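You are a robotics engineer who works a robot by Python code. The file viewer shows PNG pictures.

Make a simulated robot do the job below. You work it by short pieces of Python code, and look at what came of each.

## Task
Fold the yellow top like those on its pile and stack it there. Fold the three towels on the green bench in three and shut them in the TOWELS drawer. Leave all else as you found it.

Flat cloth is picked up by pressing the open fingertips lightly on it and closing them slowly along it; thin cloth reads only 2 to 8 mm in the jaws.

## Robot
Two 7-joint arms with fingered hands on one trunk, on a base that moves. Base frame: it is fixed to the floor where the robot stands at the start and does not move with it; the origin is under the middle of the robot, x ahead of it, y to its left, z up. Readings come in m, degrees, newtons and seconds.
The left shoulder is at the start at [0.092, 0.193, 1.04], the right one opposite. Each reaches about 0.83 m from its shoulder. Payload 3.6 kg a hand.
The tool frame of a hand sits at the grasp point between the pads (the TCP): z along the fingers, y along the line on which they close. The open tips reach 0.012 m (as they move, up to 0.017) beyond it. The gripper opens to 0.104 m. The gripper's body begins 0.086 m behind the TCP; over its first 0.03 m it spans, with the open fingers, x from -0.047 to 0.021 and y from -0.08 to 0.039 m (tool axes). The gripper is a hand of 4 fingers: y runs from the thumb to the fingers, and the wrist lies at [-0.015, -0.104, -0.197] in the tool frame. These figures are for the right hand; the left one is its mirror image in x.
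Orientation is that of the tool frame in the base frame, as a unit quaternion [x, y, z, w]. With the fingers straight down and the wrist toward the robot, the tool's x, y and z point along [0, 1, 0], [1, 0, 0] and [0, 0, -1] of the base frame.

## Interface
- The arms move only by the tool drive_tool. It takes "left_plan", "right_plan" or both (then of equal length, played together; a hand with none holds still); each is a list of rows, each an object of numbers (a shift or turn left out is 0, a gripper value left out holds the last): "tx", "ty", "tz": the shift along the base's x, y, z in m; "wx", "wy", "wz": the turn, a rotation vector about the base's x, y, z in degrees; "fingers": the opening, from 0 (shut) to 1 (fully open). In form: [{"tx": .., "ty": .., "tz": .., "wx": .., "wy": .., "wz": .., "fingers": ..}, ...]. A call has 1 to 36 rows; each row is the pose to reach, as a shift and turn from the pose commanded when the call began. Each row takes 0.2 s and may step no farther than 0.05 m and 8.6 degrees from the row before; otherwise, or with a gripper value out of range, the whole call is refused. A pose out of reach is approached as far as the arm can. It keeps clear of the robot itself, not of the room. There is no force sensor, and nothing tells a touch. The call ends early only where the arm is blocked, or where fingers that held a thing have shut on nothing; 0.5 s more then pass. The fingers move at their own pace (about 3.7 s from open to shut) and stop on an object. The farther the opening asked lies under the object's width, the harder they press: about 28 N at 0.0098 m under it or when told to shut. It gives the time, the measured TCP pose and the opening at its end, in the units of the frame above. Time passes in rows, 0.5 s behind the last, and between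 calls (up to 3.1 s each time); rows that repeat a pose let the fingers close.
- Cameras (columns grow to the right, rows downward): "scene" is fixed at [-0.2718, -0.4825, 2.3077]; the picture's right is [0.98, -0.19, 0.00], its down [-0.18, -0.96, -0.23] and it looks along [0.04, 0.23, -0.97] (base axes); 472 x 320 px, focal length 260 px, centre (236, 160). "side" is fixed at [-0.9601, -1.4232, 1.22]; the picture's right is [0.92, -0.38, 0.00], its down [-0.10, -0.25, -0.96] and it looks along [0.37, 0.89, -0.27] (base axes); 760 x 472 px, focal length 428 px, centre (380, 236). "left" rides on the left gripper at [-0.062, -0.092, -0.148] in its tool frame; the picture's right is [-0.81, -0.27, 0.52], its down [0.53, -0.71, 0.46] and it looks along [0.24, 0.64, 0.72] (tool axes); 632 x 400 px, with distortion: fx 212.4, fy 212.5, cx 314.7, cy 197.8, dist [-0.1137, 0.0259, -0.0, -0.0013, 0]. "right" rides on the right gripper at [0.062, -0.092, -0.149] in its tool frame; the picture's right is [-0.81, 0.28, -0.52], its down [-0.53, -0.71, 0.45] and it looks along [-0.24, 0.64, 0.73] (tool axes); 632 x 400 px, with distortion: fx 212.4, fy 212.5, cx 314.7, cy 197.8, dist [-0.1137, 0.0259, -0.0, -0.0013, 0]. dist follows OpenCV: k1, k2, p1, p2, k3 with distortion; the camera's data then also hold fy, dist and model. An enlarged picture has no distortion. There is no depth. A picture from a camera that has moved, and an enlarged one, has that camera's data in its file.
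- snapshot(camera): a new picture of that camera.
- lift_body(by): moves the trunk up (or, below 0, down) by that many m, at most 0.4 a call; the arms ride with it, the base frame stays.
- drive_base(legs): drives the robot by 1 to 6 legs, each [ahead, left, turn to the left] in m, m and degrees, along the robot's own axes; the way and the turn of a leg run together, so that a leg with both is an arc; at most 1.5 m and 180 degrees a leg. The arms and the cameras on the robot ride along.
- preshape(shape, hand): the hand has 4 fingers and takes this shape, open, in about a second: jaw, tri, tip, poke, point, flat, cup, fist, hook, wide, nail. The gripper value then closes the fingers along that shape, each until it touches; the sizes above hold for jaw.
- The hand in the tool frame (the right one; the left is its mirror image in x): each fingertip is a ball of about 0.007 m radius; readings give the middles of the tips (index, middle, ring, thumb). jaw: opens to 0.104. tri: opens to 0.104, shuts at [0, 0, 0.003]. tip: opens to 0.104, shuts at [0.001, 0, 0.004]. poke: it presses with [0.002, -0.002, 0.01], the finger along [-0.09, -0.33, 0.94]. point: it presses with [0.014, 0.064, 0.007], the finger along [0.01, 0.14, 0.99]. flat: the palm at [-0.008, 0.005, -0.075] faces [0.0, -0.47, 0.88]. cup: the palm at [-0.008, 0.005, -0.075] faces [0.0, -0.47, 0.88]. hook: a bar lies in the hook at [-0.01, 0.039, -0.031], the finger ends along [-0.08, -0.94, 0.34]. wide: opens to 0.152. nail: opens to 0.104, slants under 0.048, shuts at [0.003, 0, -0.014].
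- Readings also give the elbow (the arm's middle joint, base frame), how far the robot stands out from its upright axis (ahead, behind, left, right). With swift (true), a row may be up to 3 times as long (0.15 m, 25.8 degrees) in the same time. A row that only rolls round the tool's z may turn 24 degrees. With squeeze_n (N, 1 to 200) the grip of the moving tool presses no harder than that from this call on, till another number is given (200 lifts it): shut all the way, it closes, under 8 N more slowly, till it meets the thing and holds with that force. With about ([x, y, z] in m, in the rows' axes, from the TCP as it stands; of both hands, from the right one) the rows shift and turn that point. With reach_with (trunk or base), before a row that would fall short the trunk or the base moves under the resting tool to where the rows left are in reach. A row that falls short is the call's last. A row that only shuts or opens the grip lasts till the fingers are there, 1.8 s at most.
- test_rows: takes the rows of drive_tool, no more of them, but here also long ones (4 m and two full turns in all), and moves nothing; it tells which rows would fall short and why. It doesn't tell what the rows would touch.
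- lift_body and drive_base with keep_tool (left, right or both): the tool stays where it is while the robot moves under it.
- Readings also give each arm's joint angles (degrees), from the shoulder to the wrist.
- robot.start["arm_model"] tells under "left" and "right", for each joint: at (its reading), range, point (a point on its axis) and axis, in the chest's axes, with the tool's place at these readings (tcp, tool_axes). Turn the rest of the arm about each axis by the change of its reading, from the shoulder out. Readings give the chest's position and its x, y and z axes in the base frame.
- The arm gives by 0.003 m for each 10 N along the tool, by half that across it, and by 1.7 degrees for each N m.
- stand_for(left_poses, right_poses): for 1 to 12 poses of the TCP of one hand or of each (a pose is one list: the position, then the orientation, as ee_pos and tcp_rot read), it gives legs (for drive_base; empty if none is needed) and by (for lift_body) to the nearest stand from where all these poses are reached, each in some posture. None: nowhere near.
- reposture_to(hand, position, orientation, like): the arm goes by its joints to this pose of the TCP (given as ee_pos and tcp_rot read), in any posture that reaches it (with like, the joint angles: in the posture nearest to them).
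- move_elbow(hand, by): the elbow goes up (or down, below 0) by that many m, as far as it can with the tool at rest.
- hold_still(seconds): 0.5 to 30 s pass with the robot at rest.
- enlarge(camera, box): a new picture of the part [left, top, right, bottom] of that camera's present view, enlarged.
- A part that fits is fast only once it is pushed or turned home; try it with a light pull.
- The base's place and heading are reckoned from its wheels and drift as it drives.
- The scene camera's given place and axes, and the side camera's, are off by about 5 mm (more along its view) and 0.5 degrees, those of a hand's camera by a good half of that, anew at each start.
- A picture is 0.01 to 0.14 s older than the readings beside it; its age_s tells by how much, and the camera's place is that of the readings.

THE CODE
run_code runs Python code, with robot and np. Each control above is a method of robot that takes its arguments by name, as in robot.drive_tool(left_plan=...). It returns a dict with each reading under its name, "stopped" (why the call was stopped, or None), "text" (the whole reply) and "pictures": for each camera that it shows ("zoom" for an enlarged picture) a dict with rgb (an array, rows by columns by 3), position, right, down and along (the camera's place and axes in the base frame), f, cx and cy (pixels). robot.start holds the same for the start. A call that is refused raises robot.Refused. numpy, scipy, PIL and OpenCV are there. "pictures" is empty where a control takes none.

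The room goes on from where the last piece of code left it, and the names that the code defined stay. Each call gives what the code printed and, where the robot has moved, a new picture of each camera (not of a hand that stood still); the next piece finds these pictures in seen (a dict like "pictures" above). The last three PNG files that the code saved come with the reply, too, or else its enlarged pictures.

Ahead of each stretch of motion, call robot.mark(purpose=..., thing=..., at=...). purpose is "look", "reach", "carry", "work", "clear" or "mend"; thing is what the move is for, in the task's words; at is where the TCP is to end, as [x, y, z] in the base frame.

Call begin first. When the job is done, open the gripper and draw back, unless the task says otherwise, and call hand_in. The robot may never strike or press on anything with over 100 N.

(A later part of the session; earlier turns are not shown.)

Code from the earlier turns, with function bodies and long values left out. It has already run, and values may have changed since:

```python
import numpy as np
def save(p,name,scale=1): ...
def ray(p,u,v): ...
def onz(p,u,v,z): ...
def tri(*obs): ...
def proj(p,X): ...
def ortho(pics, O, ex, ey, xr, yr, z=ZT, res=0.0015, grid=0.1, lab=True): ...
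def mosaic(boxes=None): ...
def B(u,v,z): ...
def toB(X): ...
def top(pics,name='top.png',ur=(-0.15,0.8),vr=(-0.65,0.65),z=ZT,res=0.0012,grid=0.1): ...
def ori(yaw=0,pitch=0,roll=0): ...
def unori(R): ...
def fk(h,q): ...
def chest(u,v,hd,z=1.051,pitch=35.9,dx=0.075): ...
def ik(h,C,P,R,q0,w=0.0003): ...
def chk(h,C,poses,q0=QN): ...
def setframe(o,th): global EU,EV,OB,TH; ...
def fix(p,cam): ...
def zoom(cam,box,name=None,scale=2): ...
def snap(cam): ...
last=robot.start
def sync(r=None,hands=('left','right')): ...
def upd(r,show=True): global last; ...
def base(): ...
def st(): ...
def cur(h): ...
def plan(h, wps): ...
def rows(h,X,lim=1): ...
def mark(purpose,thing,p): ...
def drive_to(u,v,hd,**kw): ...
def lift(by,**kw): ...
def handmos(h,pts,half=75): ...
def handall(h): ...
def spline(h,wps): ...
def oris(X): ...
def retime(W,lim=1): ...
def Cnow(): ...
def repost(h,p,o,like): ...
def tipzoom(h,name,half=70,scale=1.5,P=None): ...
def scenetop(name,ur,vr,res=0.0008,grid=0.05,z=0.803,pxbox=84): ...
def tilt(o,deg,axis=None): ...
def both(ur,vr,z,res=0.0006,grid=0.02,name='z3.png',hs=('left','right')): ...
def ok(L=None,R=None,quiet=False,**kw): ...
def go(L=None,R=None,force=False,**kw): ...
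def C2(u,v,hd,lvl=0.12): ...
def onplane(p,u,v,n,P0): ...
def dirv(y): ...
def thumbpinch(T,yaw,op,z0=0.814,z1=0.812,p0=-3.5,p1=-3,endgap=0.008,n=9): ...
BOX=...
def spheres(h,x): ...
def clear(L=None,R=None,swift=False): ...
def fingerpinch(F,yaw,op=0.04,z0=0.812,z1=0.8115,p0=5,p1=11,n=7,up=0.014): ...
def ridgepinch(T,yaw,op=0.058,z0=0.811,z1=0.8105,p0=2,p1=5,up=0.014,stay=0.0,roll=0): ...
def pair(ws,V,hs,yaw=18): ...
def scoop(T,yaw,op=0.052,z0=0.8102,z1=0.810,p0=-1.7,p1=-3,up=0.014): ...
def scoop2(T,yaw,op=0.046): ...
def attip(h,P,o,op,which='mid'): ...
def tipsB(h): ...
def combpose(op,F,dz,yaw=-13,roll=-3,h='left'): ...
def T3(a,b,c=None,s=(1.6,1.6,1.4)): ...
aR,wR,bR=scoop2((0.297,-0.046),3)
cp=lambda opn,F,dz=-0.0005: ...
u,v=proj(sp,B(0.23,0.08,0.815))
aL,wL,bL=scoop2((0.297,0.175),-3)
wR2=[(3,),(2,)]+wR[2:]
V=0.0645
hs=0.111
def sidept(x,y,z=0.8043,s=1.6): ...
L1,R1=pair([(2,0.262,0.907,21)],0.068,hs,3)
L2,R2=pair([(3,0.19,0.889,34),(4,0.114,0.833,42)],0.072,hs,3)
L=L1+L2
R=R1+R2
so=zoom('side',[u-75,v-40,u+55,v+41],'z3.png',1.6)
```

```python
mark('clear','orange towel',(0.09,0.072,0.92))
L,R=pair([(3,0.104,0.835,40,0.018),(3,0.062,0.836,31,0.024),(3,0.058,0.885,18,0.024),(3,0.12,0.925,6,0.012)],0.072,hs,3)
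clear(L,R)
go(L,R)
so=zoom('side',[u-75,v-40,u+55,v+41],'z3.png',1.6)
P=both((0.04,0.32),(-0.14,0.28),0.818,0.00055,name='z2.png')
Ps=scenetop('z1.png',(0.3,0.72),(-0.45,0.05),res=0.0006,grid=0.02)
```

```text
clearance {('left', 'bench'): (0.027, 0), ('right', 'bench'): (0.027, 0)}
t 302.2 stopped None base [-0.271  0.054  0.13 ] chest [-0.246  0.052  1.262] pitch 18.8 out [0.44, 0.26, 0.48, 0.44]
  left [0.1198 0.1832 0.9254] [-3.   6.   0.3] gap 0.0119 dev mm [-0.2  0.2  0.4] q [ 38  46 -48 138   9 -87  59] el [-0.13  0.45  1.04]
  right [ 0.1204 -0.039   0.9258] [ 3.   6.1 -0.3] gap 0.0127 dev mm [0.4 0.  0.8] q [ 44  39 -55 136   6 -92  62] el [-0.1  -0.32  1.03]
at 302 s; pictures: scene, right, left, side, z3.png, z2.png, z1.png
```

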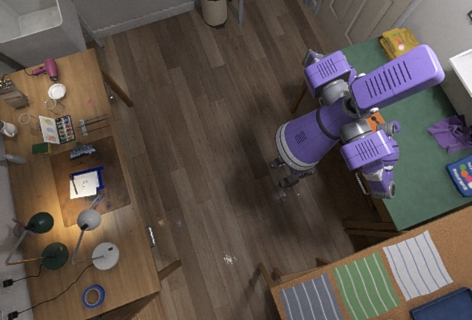

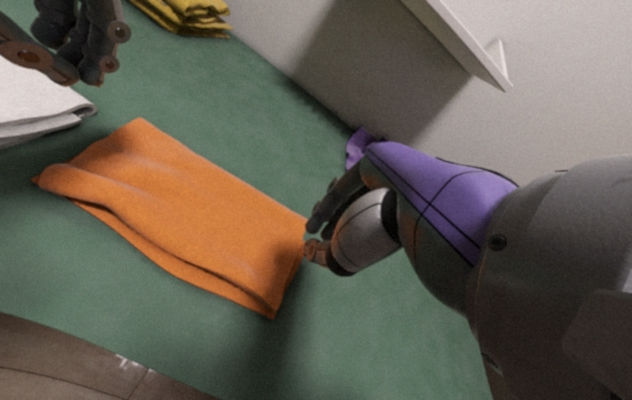

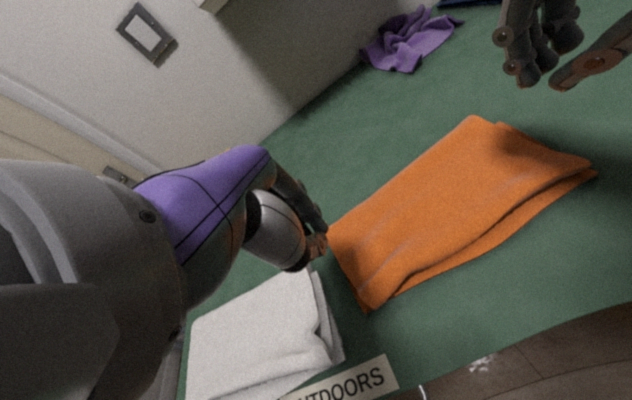

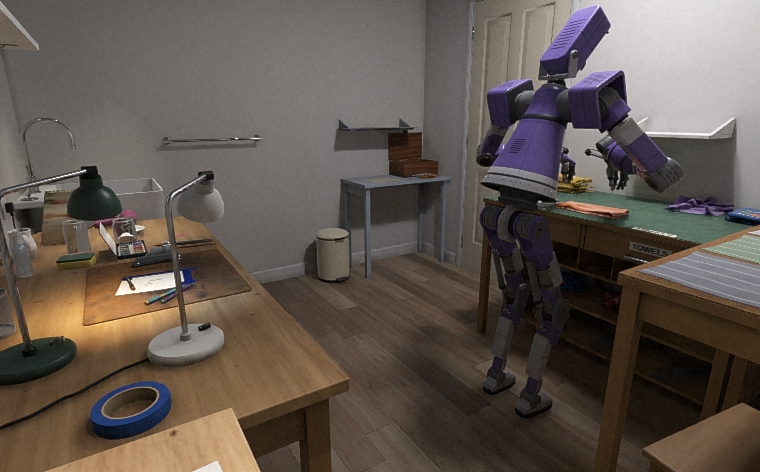

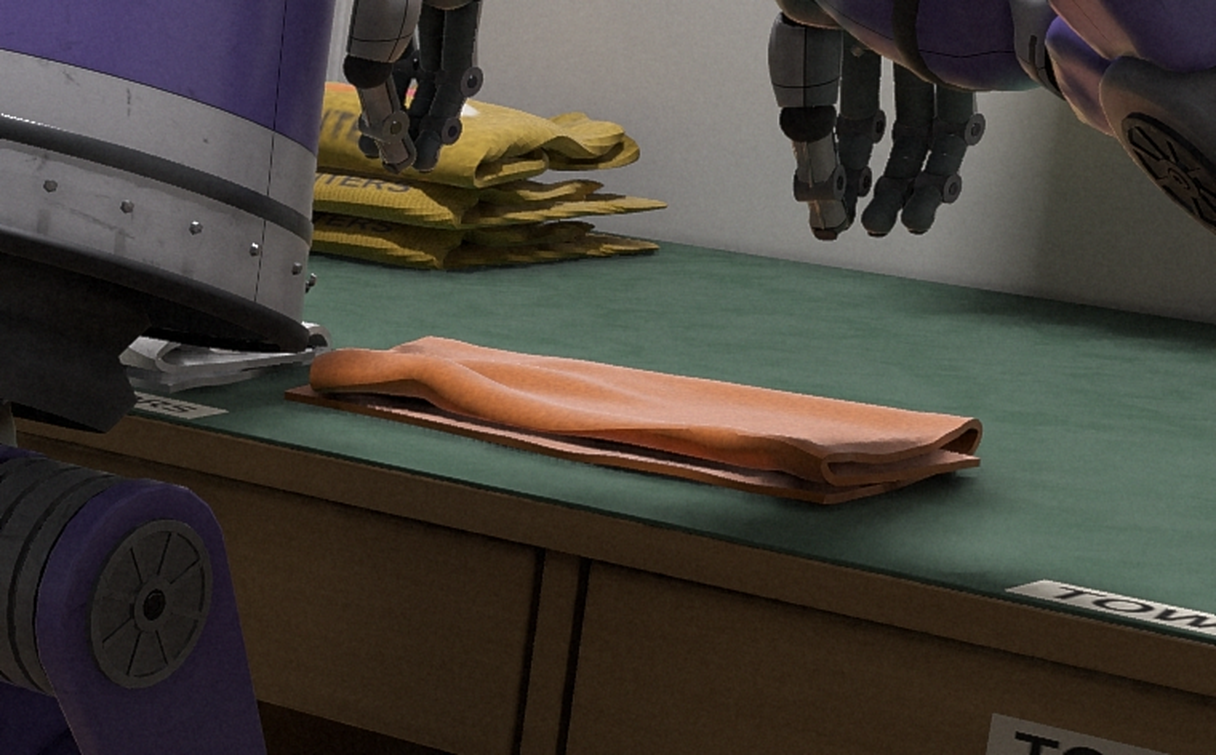

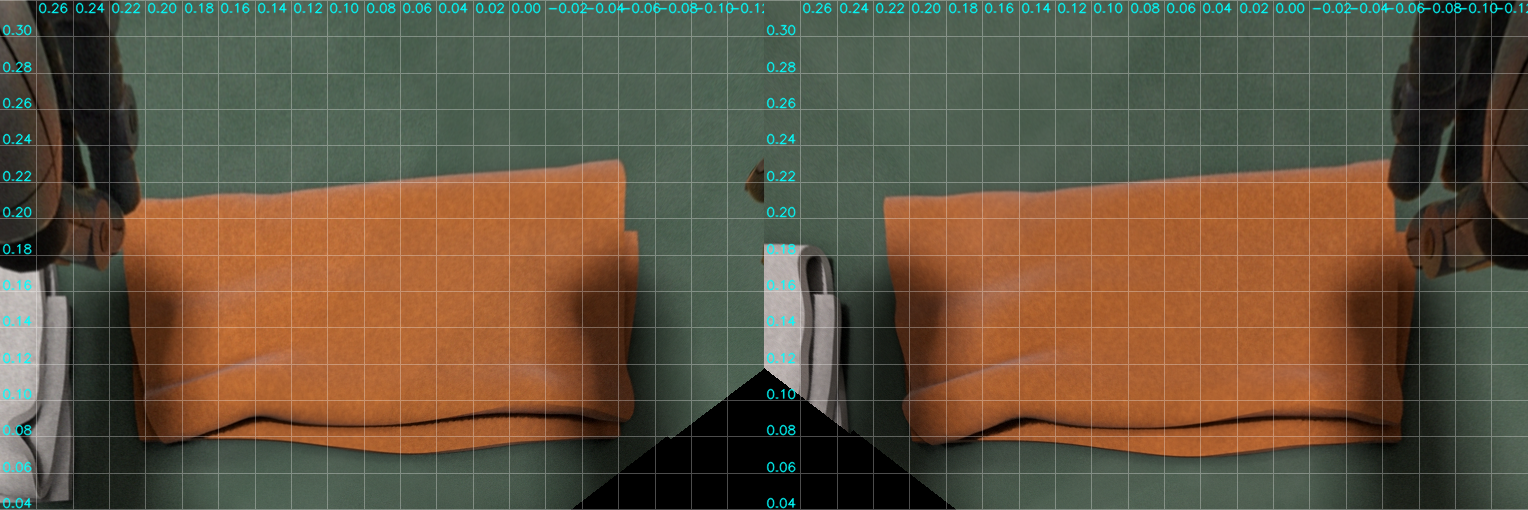

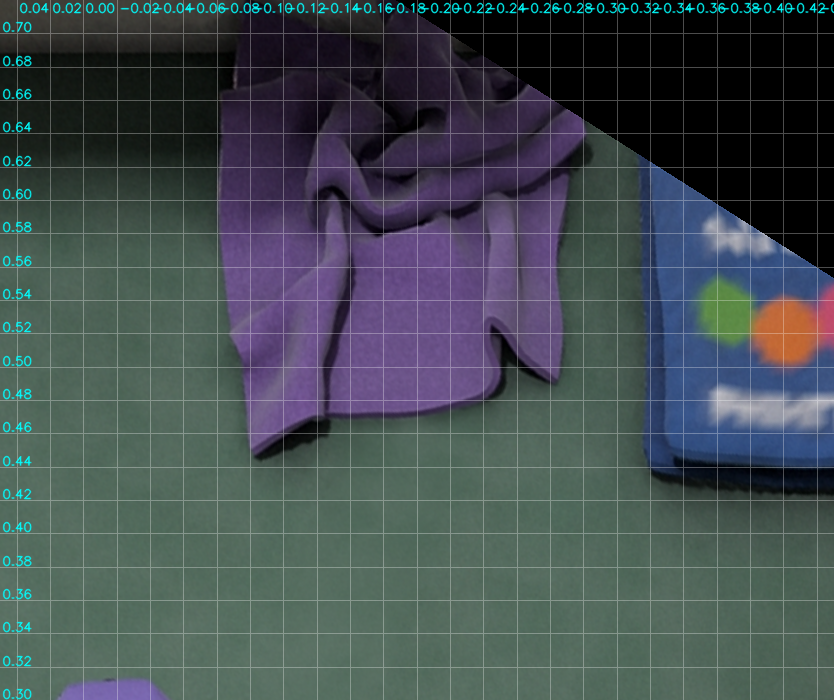

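```python
mark('reach','purple towel',(0.5,-0.18,0.82))
drive_to(-0.142,-0.195,0)
P=both((0.38,0.70),(-0.40,0.0),0.804,0.0006,name='z1.png')
sp=snap('side');u,v=proj(sp,B(0.52,-0.19,0.82));so=zoom('side',[u-56,v-35,min(760,u+56),v+35],'z3.png',1.6)
oa=tipzoom('left','z2.png',half=45,scale=1.8,P=(0.52,-0.18,0.81))
```

```text
t 305.4 stopped None base [-0.143 -0.2   -0.27 ] chest [-0.116 -0.201  1.262] pitch 18.8 out [0.44, 0.26, 0.48, 0.44]
  left [ 0.25   -0.072   0.9248] [-3.2  6.1  0.2] gap 0.0124 dev mm [0. 0. 0.] q [ 38  46 -48 138   9 -86  59] el [-0.    0.2   1.04]
  right [ 0.2494 -0.2942  0.9252] [ 2.7  6.1 -0.3] gap 0.0105 dev mm [0. 0. 0.] q [ 44  39 -55 136   6 -92  62] el [ 0.02 -0.57  1.03]
at 305 s; pictures: scene, right, left, side, z1.png, z3.png, z2.png
```

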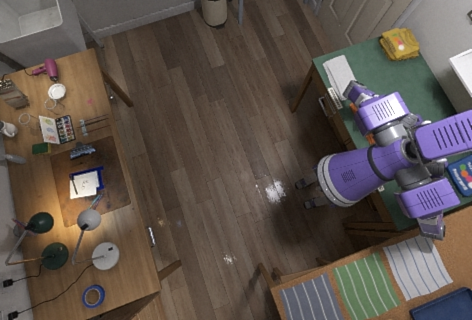

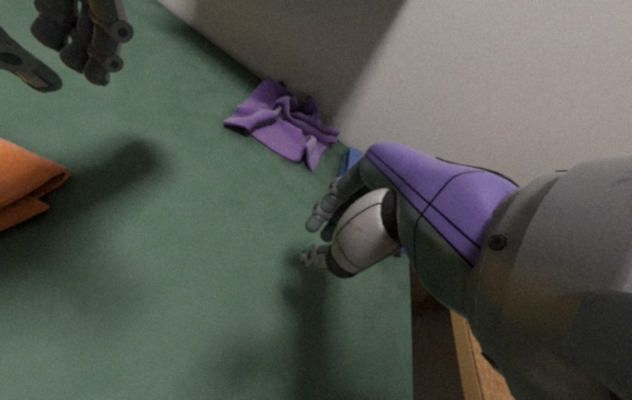

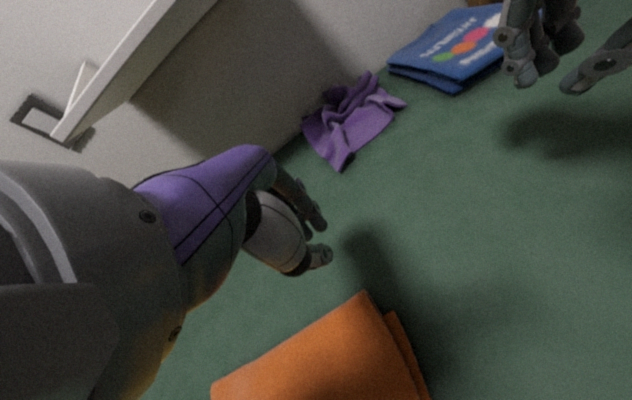

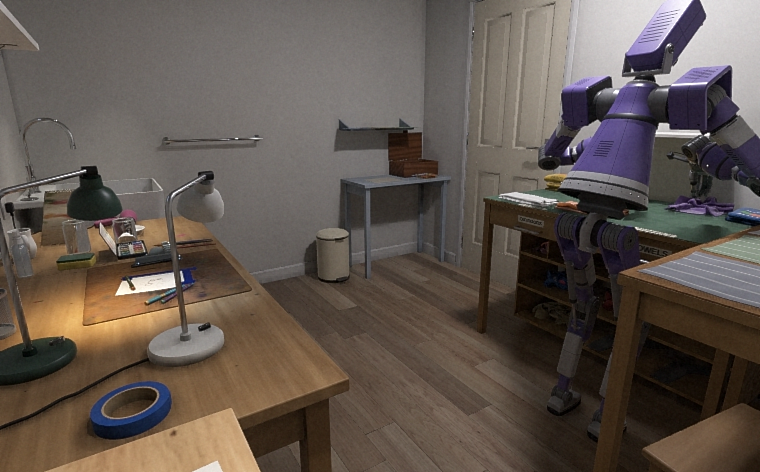

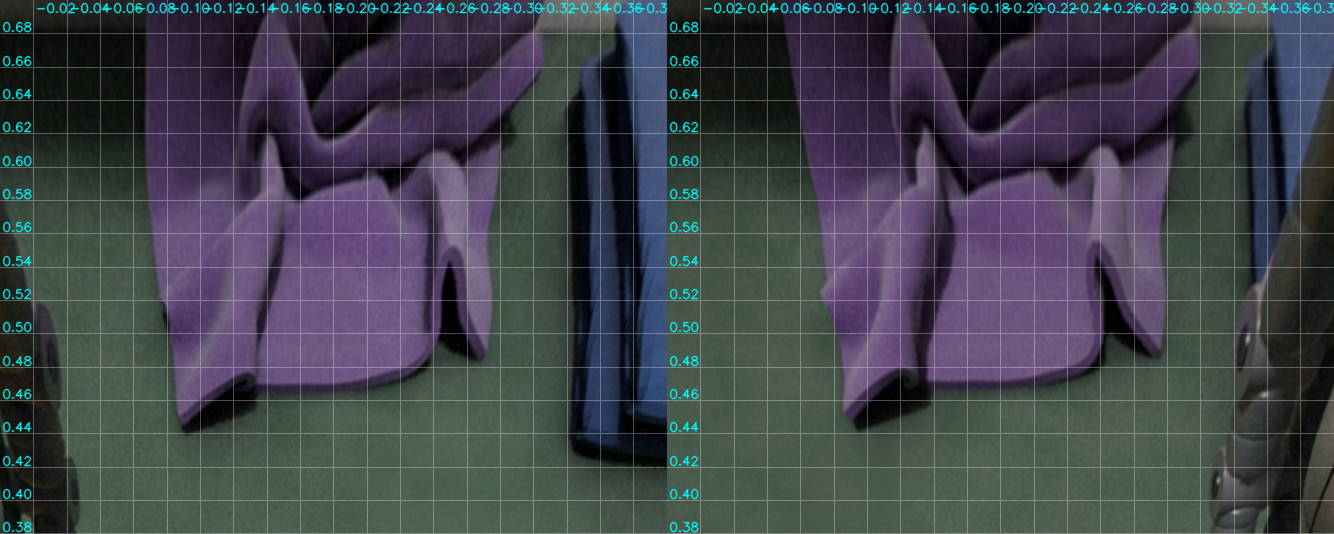

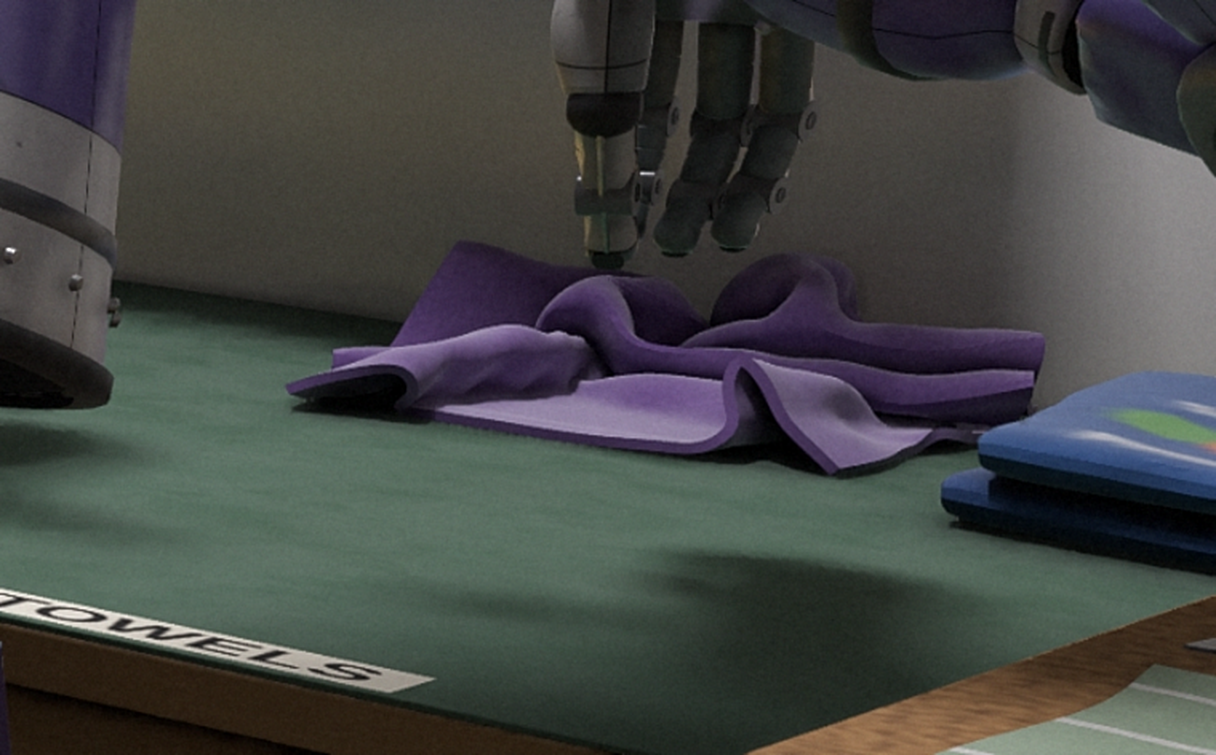

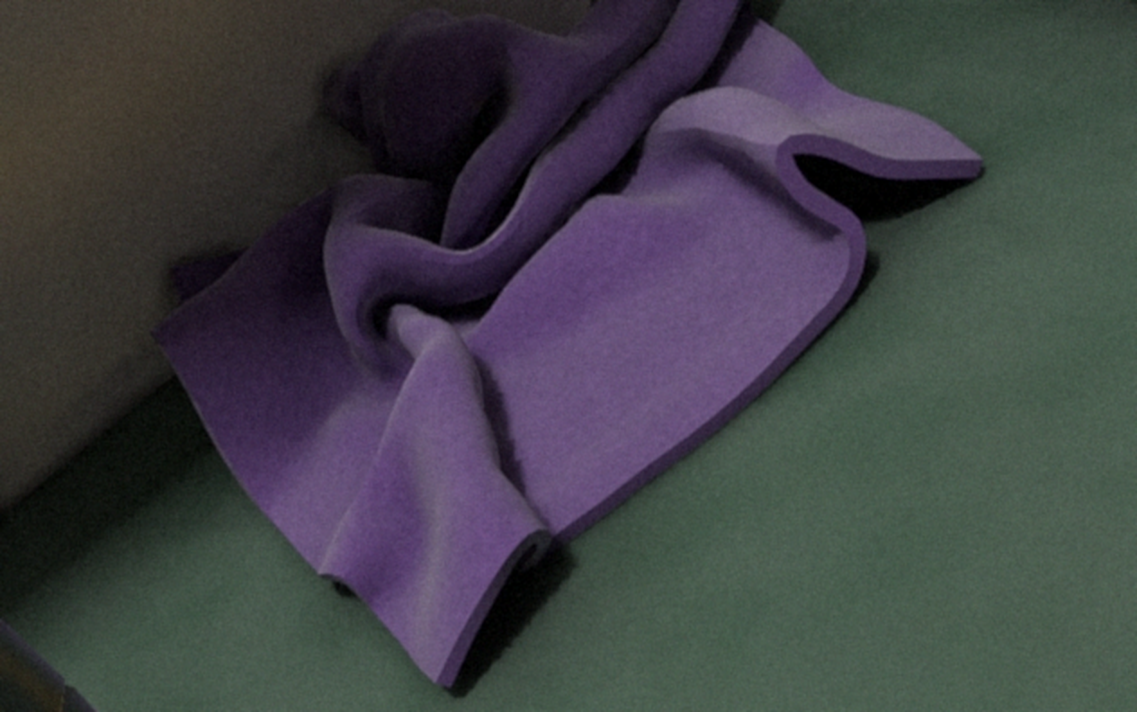

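```python
L=[(5,(0.42,-0.088,0.885),(-8,6,-1),0),(3,(0.476,-0.095,0.84),(-10,6,-2),0),(3,(0.478,-0.095,0.8103),(-10,6,-2),0)]
R=[(5,(0.45,-0.274,0.895),(8,6,1),0),(3,(0.516,-0.268,0.85),(10,6,2),0),(3,(0.518,-0.267,0.8103),(10,6,2),0)]
BOX['blue']=((0.432,0.69),(-0.56,-0.322),(0.8,0.855))
clear(L,R)
go(L,R)
tipzoom('left','z1.png',half=55,scale=1.4);tipzoom('right','z2.png',half=55,scale=1.4)
so=zoom('side',[u-56,v-35,min(760,u+56),v+35],'z3.png',1.6)
```

```text
clearance {('left', 'bench'): (0.039, 11), ('right', 'bench'): (0.039, 11), ('right', 'blue'): (0.014, 11), 'hands': (0.049, 4)}
t 308.2 stopped None base [-0.143 -0.2   -0.27 ] chest [-0.118 -0.201  1.262] pitch 18.7 out [0.7, 0.26, 0.37, 0.31]
  left [ 0.4773 -0.0949  0.8125] [-10.2   6.3  -1.9] gap 0.0 dev mm [-0.7  0.1  2.2] q [ 59  22 -51  70  23 -46  32] el [0.11 0.09 1.04]
  right [ 0.518  -0.2643  0.8163] [10.1  6.7  2.3] gap 0.0 dev mm [-0.   2.7  6. ] q [ 67  11 -53  52  25 -41  29] el [ 0.14 -0.43  1.06]
at 308 s; pictures: scene, right, left, side, z1.png, z2.png, z3.png
```

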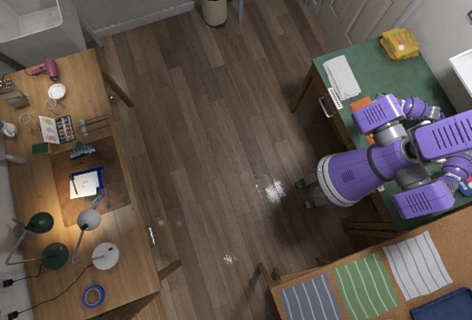

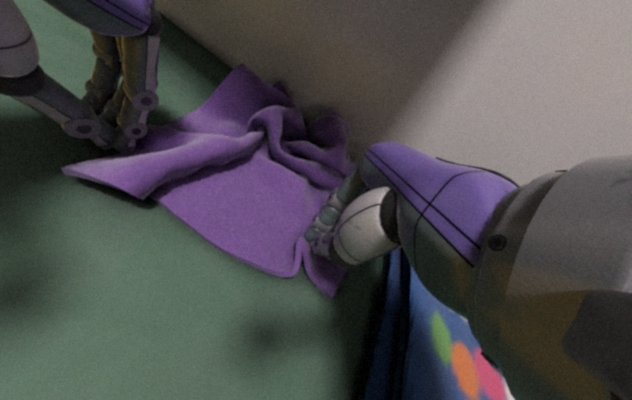

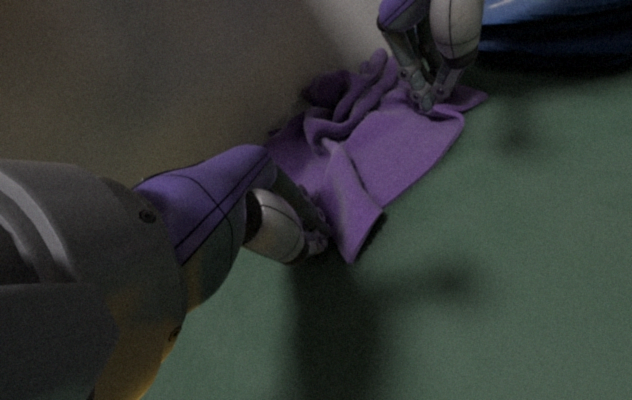

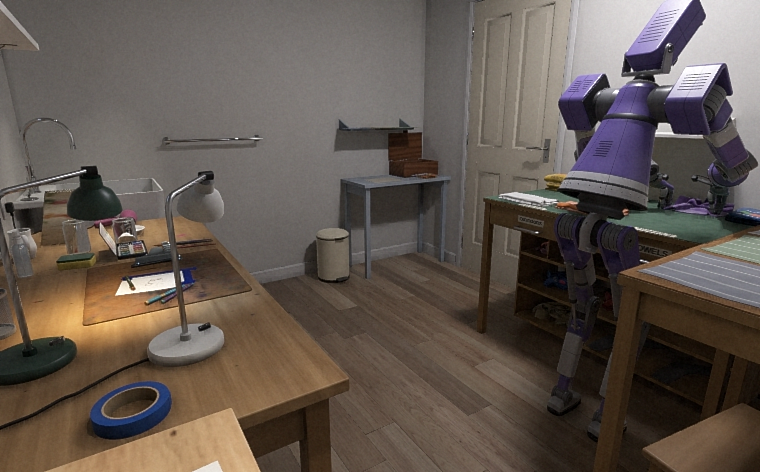

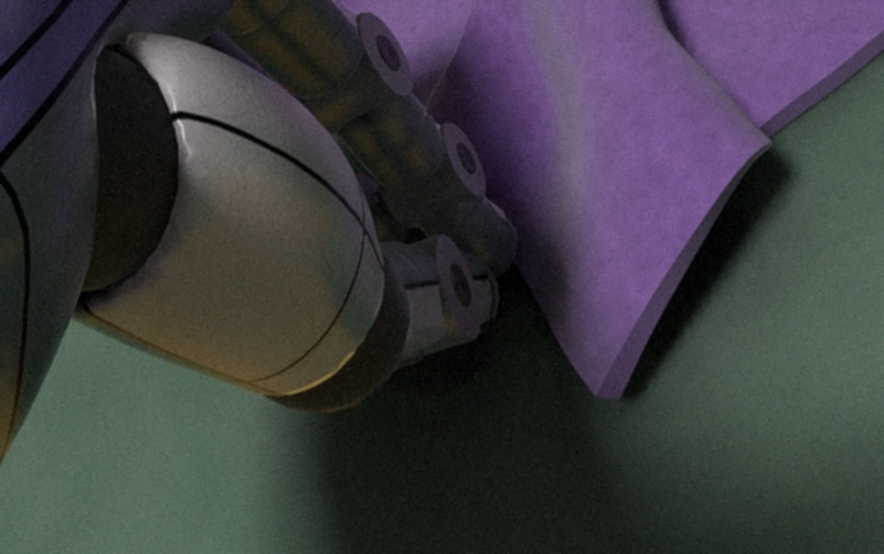

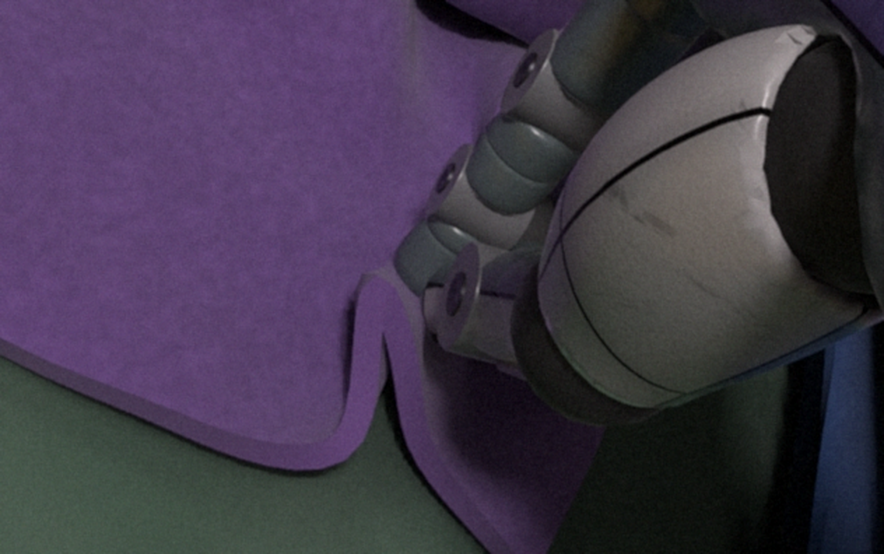

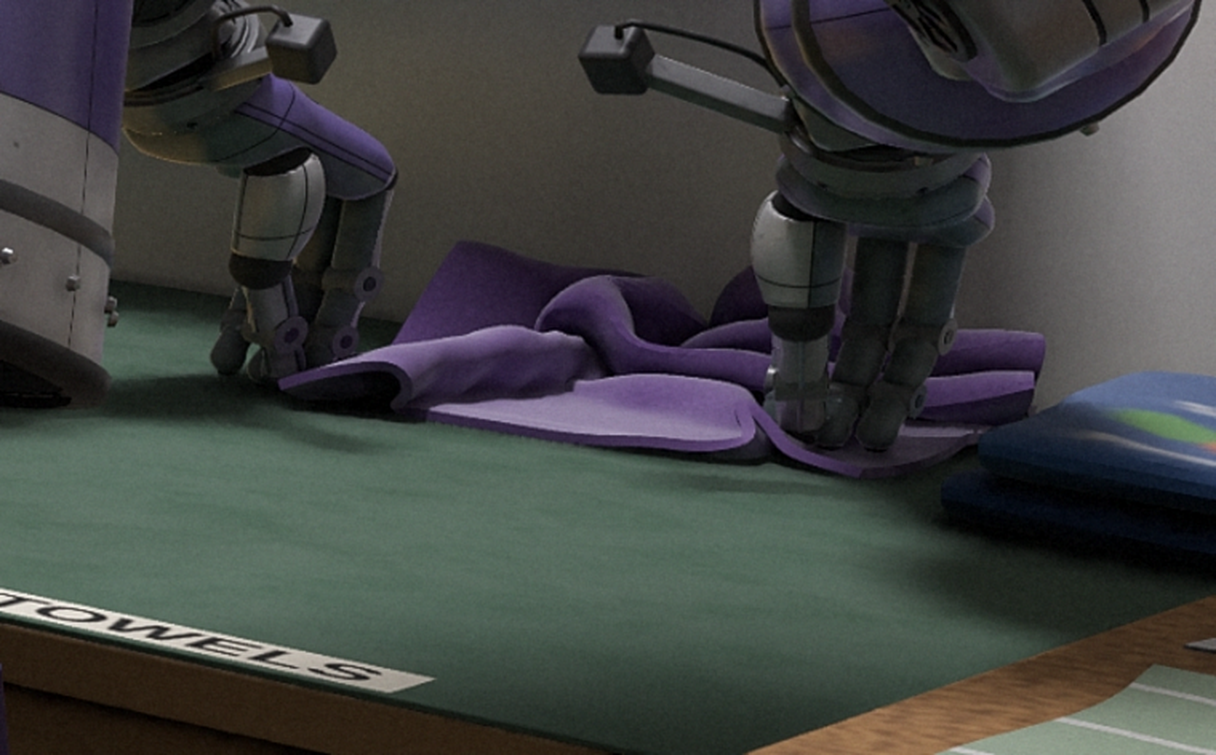

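```python
P=both((0.40,0.60),(-0.36,-0.06),0.805,0.0004,name='z1.png')
print(tipsB('left').round(4),tipsB('right').round(4))
```

```text
[[ 0.4815 -0.1026  0.8092]
 [ 0.482  -0.0843  0.809 ]
 [ 0.4821 -0.0669  0.8098]
 [ 0.4758 -0.0943  0.8116]] [[ 0.5204 -0.2591  0.8119]
 [ 0.5226 -0.2757  0.8135]
 [ 0.5227 -0.292   0.8143]
 [ 0.5169 -0.2675  0.815 ]]
at 308 s; pictures: z1.png
```

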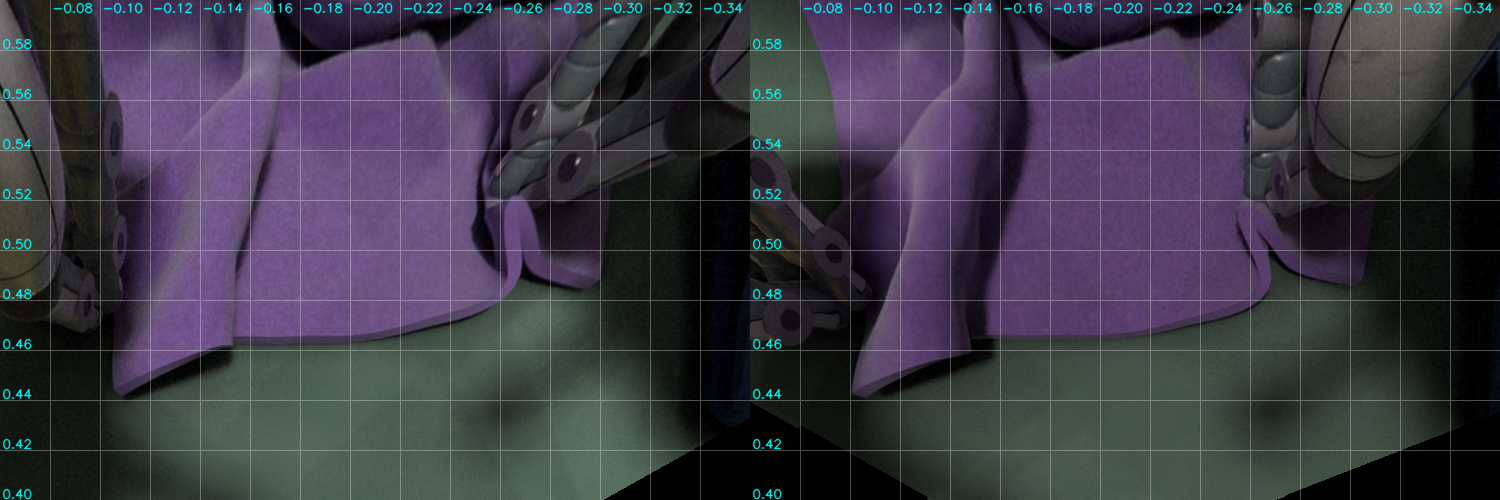

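```python
BOX['blue']=((0.427,0.69),(-0.56,-0.34),(0.8,0.855))
mark('mend','purple towel',(0.5,-0.2,0.811))
L=[(2,(0.477,-0.097,0.83),(-10,6,-2),0),(2,(0.476,-0.117,0.828),(-10,6,-2),0),(2,(0.476,-0.117,0.8105),(-10,6,-2),0)]
R=[(2,(0.518,-0.272,0.832),(10,6,2),0),(2,(0.519,-0.291,0.828),(10,6,2),0),(2,(0.519,-0.291,0.8105),(10,6,2),0)]
go(L,R)
tipzoom('left','z1.png',half=55,scale=1.3);tipzoom('right','z2.png',half=55,scale=1.3)
```

```text
t 309.9 stopped None base [-0.143 -0.2   -0.27 ] chest [-0.117 -0.201  1.262] pitch 18.7 out [0.7, 0.26, 0.35, 0.32]
  left [ 0.4765 -0.1178  0.8133] [-10.2   6.3  -1.8] gap 0.0 dev mm [ 0.5 -0.8  2.8] q [ 59  20 -51  69  20 -47  34] el [0.11 0.07 1.04]
  right [ 0.5192 -0.2908  0.8136] [9.9 6.4 2.1] gap 0.0 dev mm [0.2 0.2 3.1] q [ 67  14 -54  52  28 -40  28] el [ 0.14 -0.45  1.06]
at 310 s; pictures: scene, right, left, side, z1.png, z2.png
```

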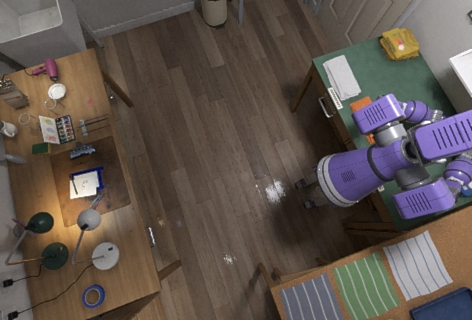

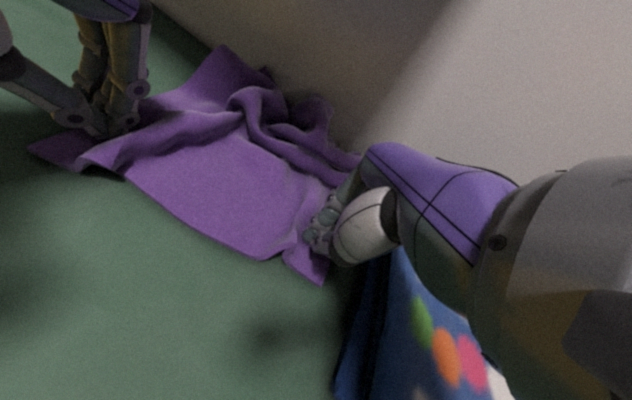

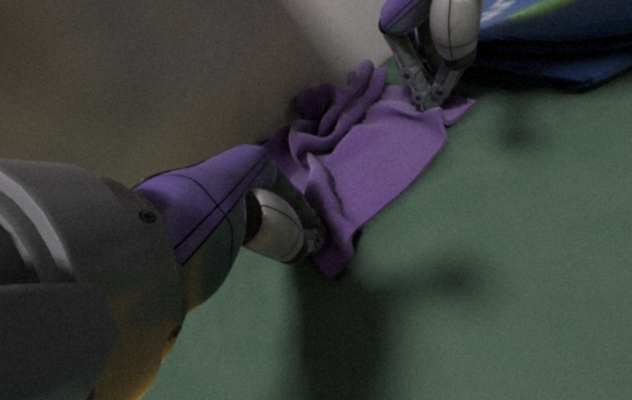

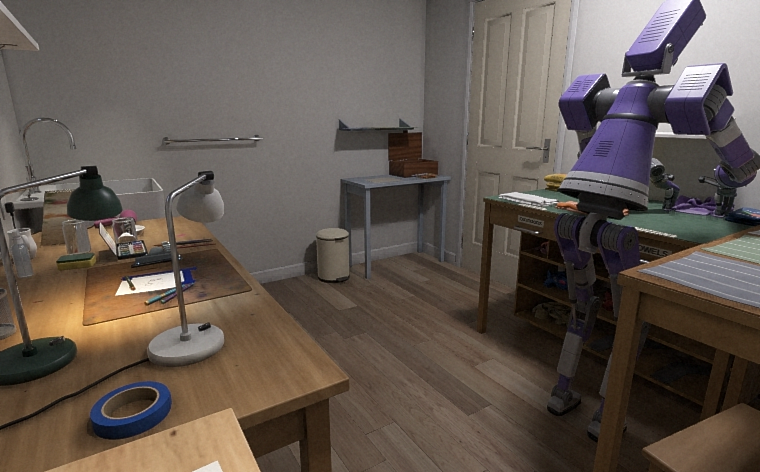

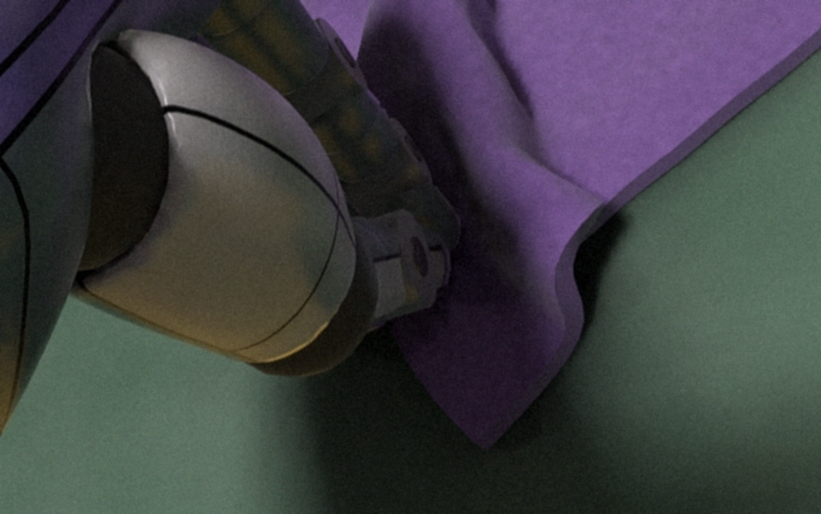

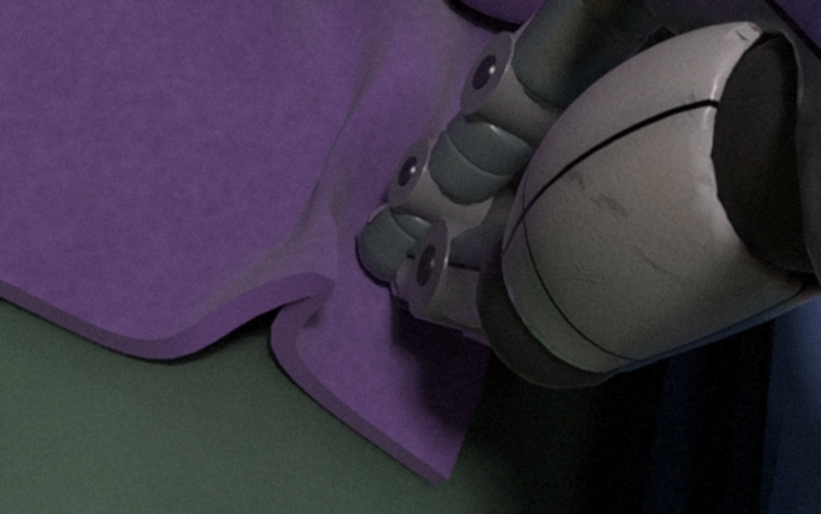

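```python
mark('work','purple towel',(0.20,-0.24,0.811))
z=0.8105
L=[(2,(0.455,-0.110,z),(-11,6,-2),0),(3,(0.39,-0.100,z),(-14,6,-2),0),(3,(0.31,-0.106,z),(-16,6,-2),0),(3,(0.225,-0.120,z),(-16,5,-2),0),(2,(0.195,-0.122,z),(-16,5,-2),0)]
R=[(2,(0.485,-0.293,z),(10,6,2),0),(3,(0.395,-0.303,z),(11,6,2),0),(3,(0.305,-0.343,z),(12,6,2),0),(3,(0.222,-0.362,z),(13,5,2),0),(2,(0.192,-0.365,z),(13,5,2),0)]
clear(L,R)
go(L,R)
P=both((0.12,0.70),(-0.44,0.0),0.804,0.0007,name='z1.png')
sp=snap('side');u,v=proj(sp,B(0.42,-0.22,0.82));so=zoom('side',[u-75,v-45,min(760,u+75),v+45],'z3.png',1.6)
Ps=scenetop('z2.png',(0.15,0.72),(-0.45,0.05),res=0.0008)
```

```text
clearance {('left', 'bench'): (0.039, 12), ('right', 'bench'): (0.039, 12), ('right', 'blue'): (-0.001, 4)}
t 313.4 stopped None base [-0.143 -0.2   -0.27 ] chest [-0.117 -0.201  1.262] pitch 18.8 out [0.38, 0.26, 0.46, 0.52]
  left [ 0.1965 -0.1224  0.8134] [-16.1   5.6  -1.8] gap 0.0 dev mm [ 1.5 -0.4  2.9] q [ 22  42 -53 127  -5 -64  53] el [-0.06  0.18  1.01]
  right [ 0.1934 -0.3643  0.8138] [13.1  5.4  2. ] gap 0.0 dev mm [1.4 0.7 3.3] q [ 18  57 -48 129  -1 -53  60] el [-0.08 -0.64  1.07]
at 313 s; pictures: scene, right, left, side, z1.png, z3.png, z2.png
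```

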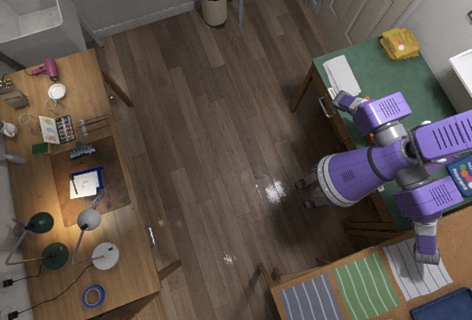

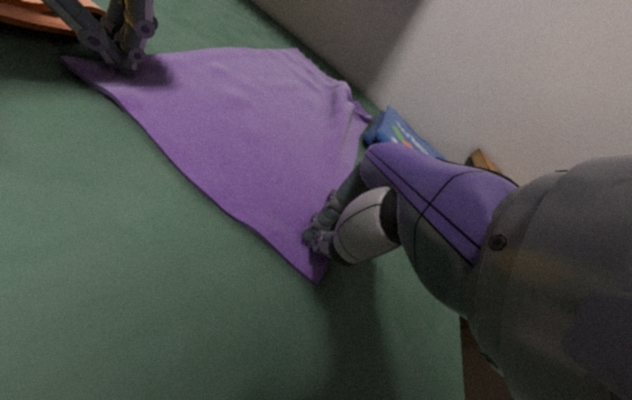

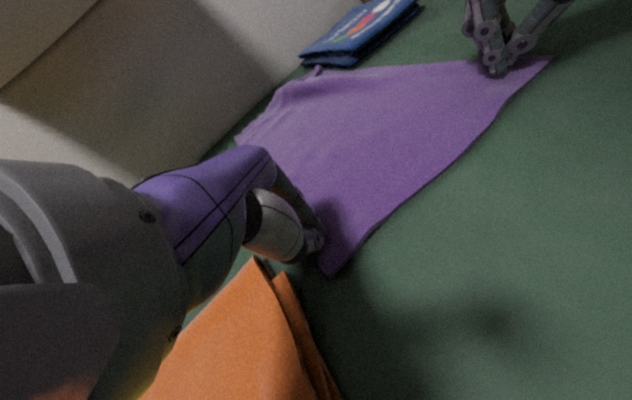

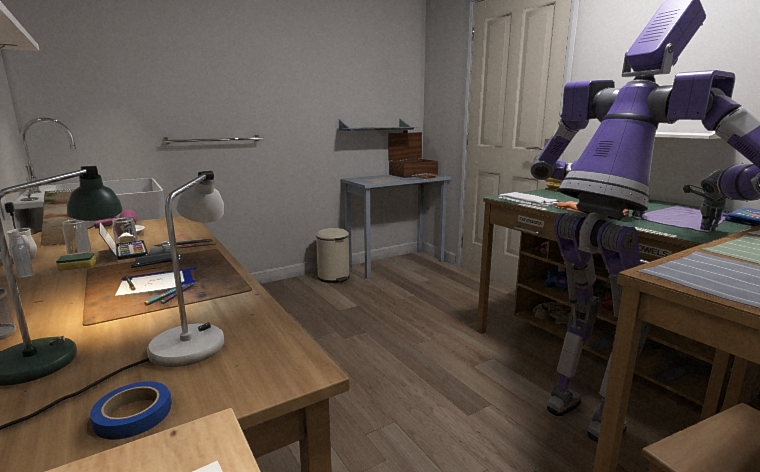

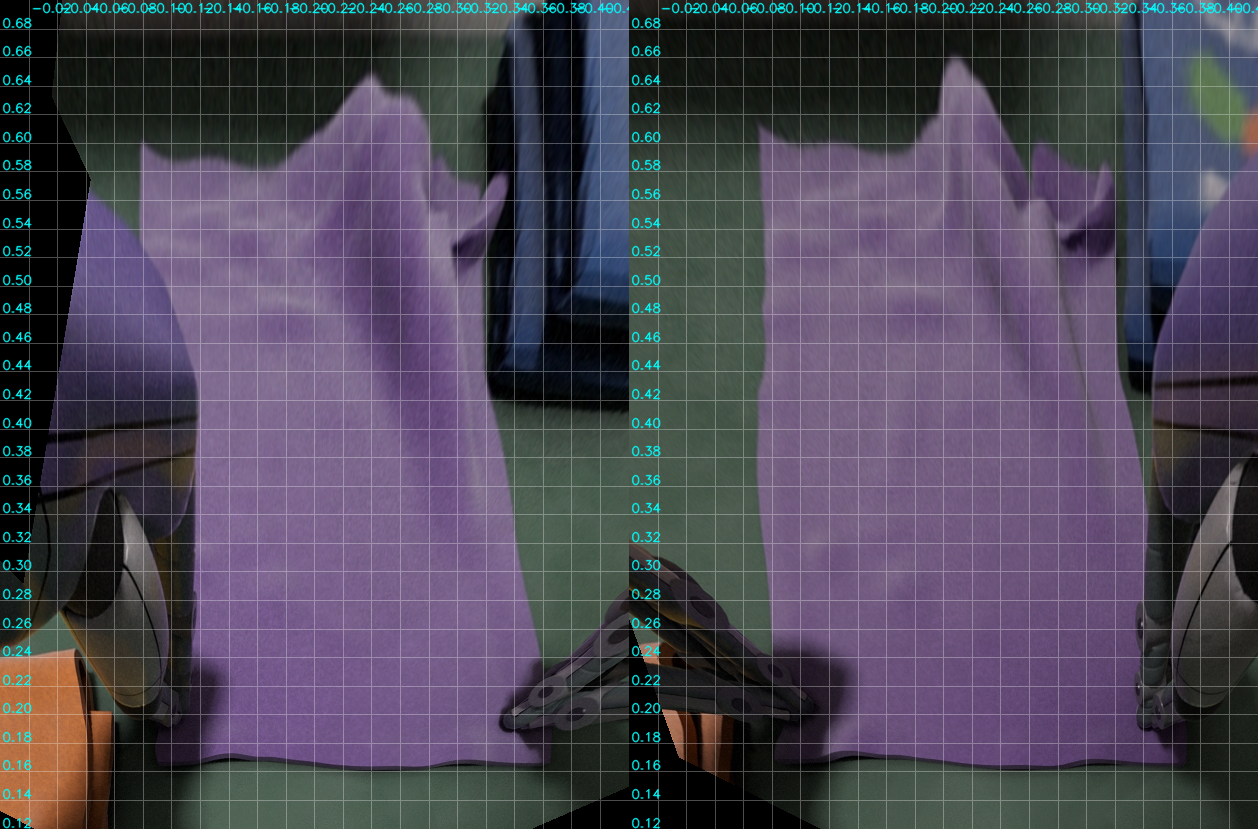

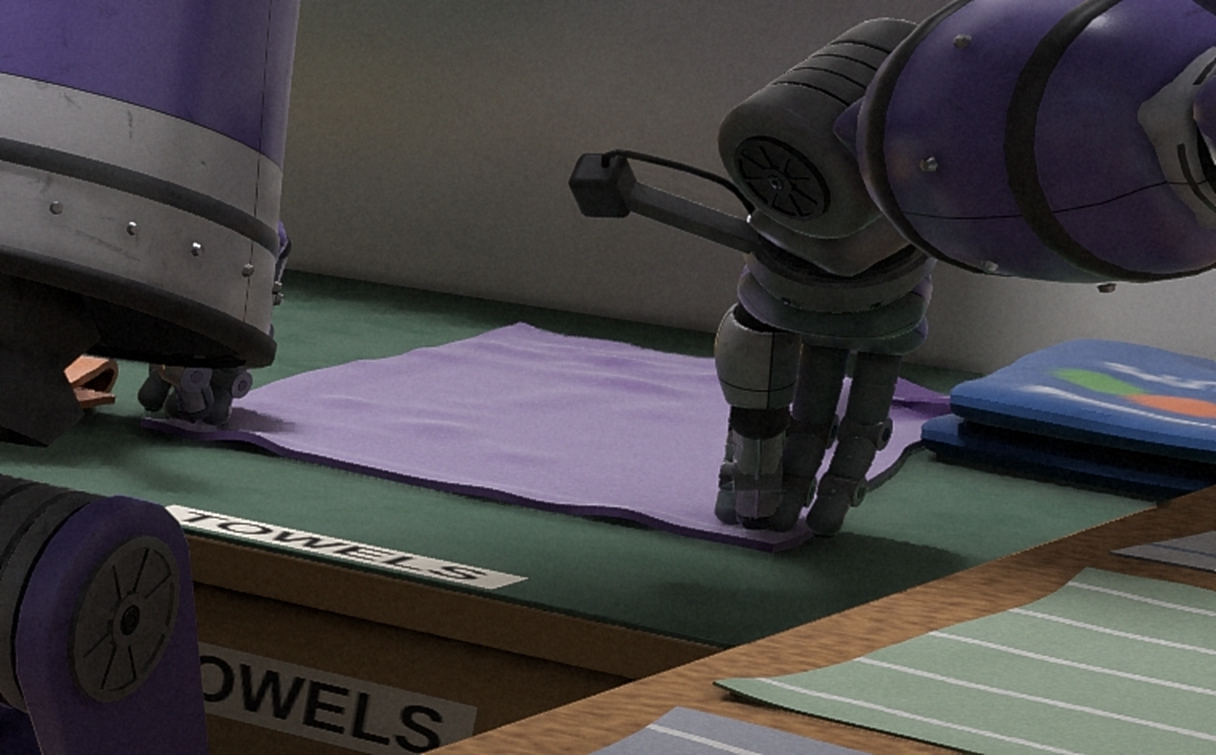

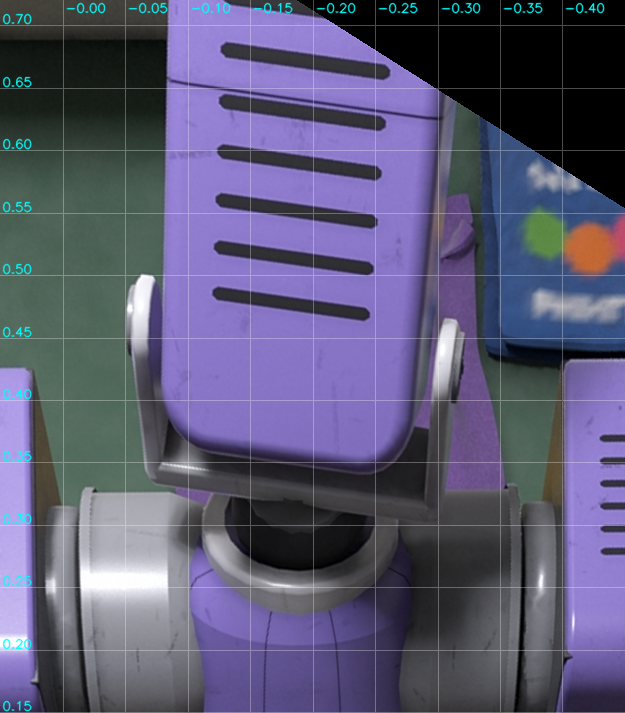

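```python
tipzoom('left','z1.png',half=30,scale=1.8,P=(0.53,-0.29,0.81));tipzoom('right','z2.png',half=30,scale=1.8,P=(0.53,-0.28,0.81))
sc=snap('scene');c=proj(sc,B(0.52,-0.33,0.81));zoom('scene',[min(c[0]-30,472-60),c[1]-20,min(472,c[0]+30),c[1]+21],'z3.png',2)
```

```text
at 313 s; pictures: z1.png, z2.png, z3.png
```

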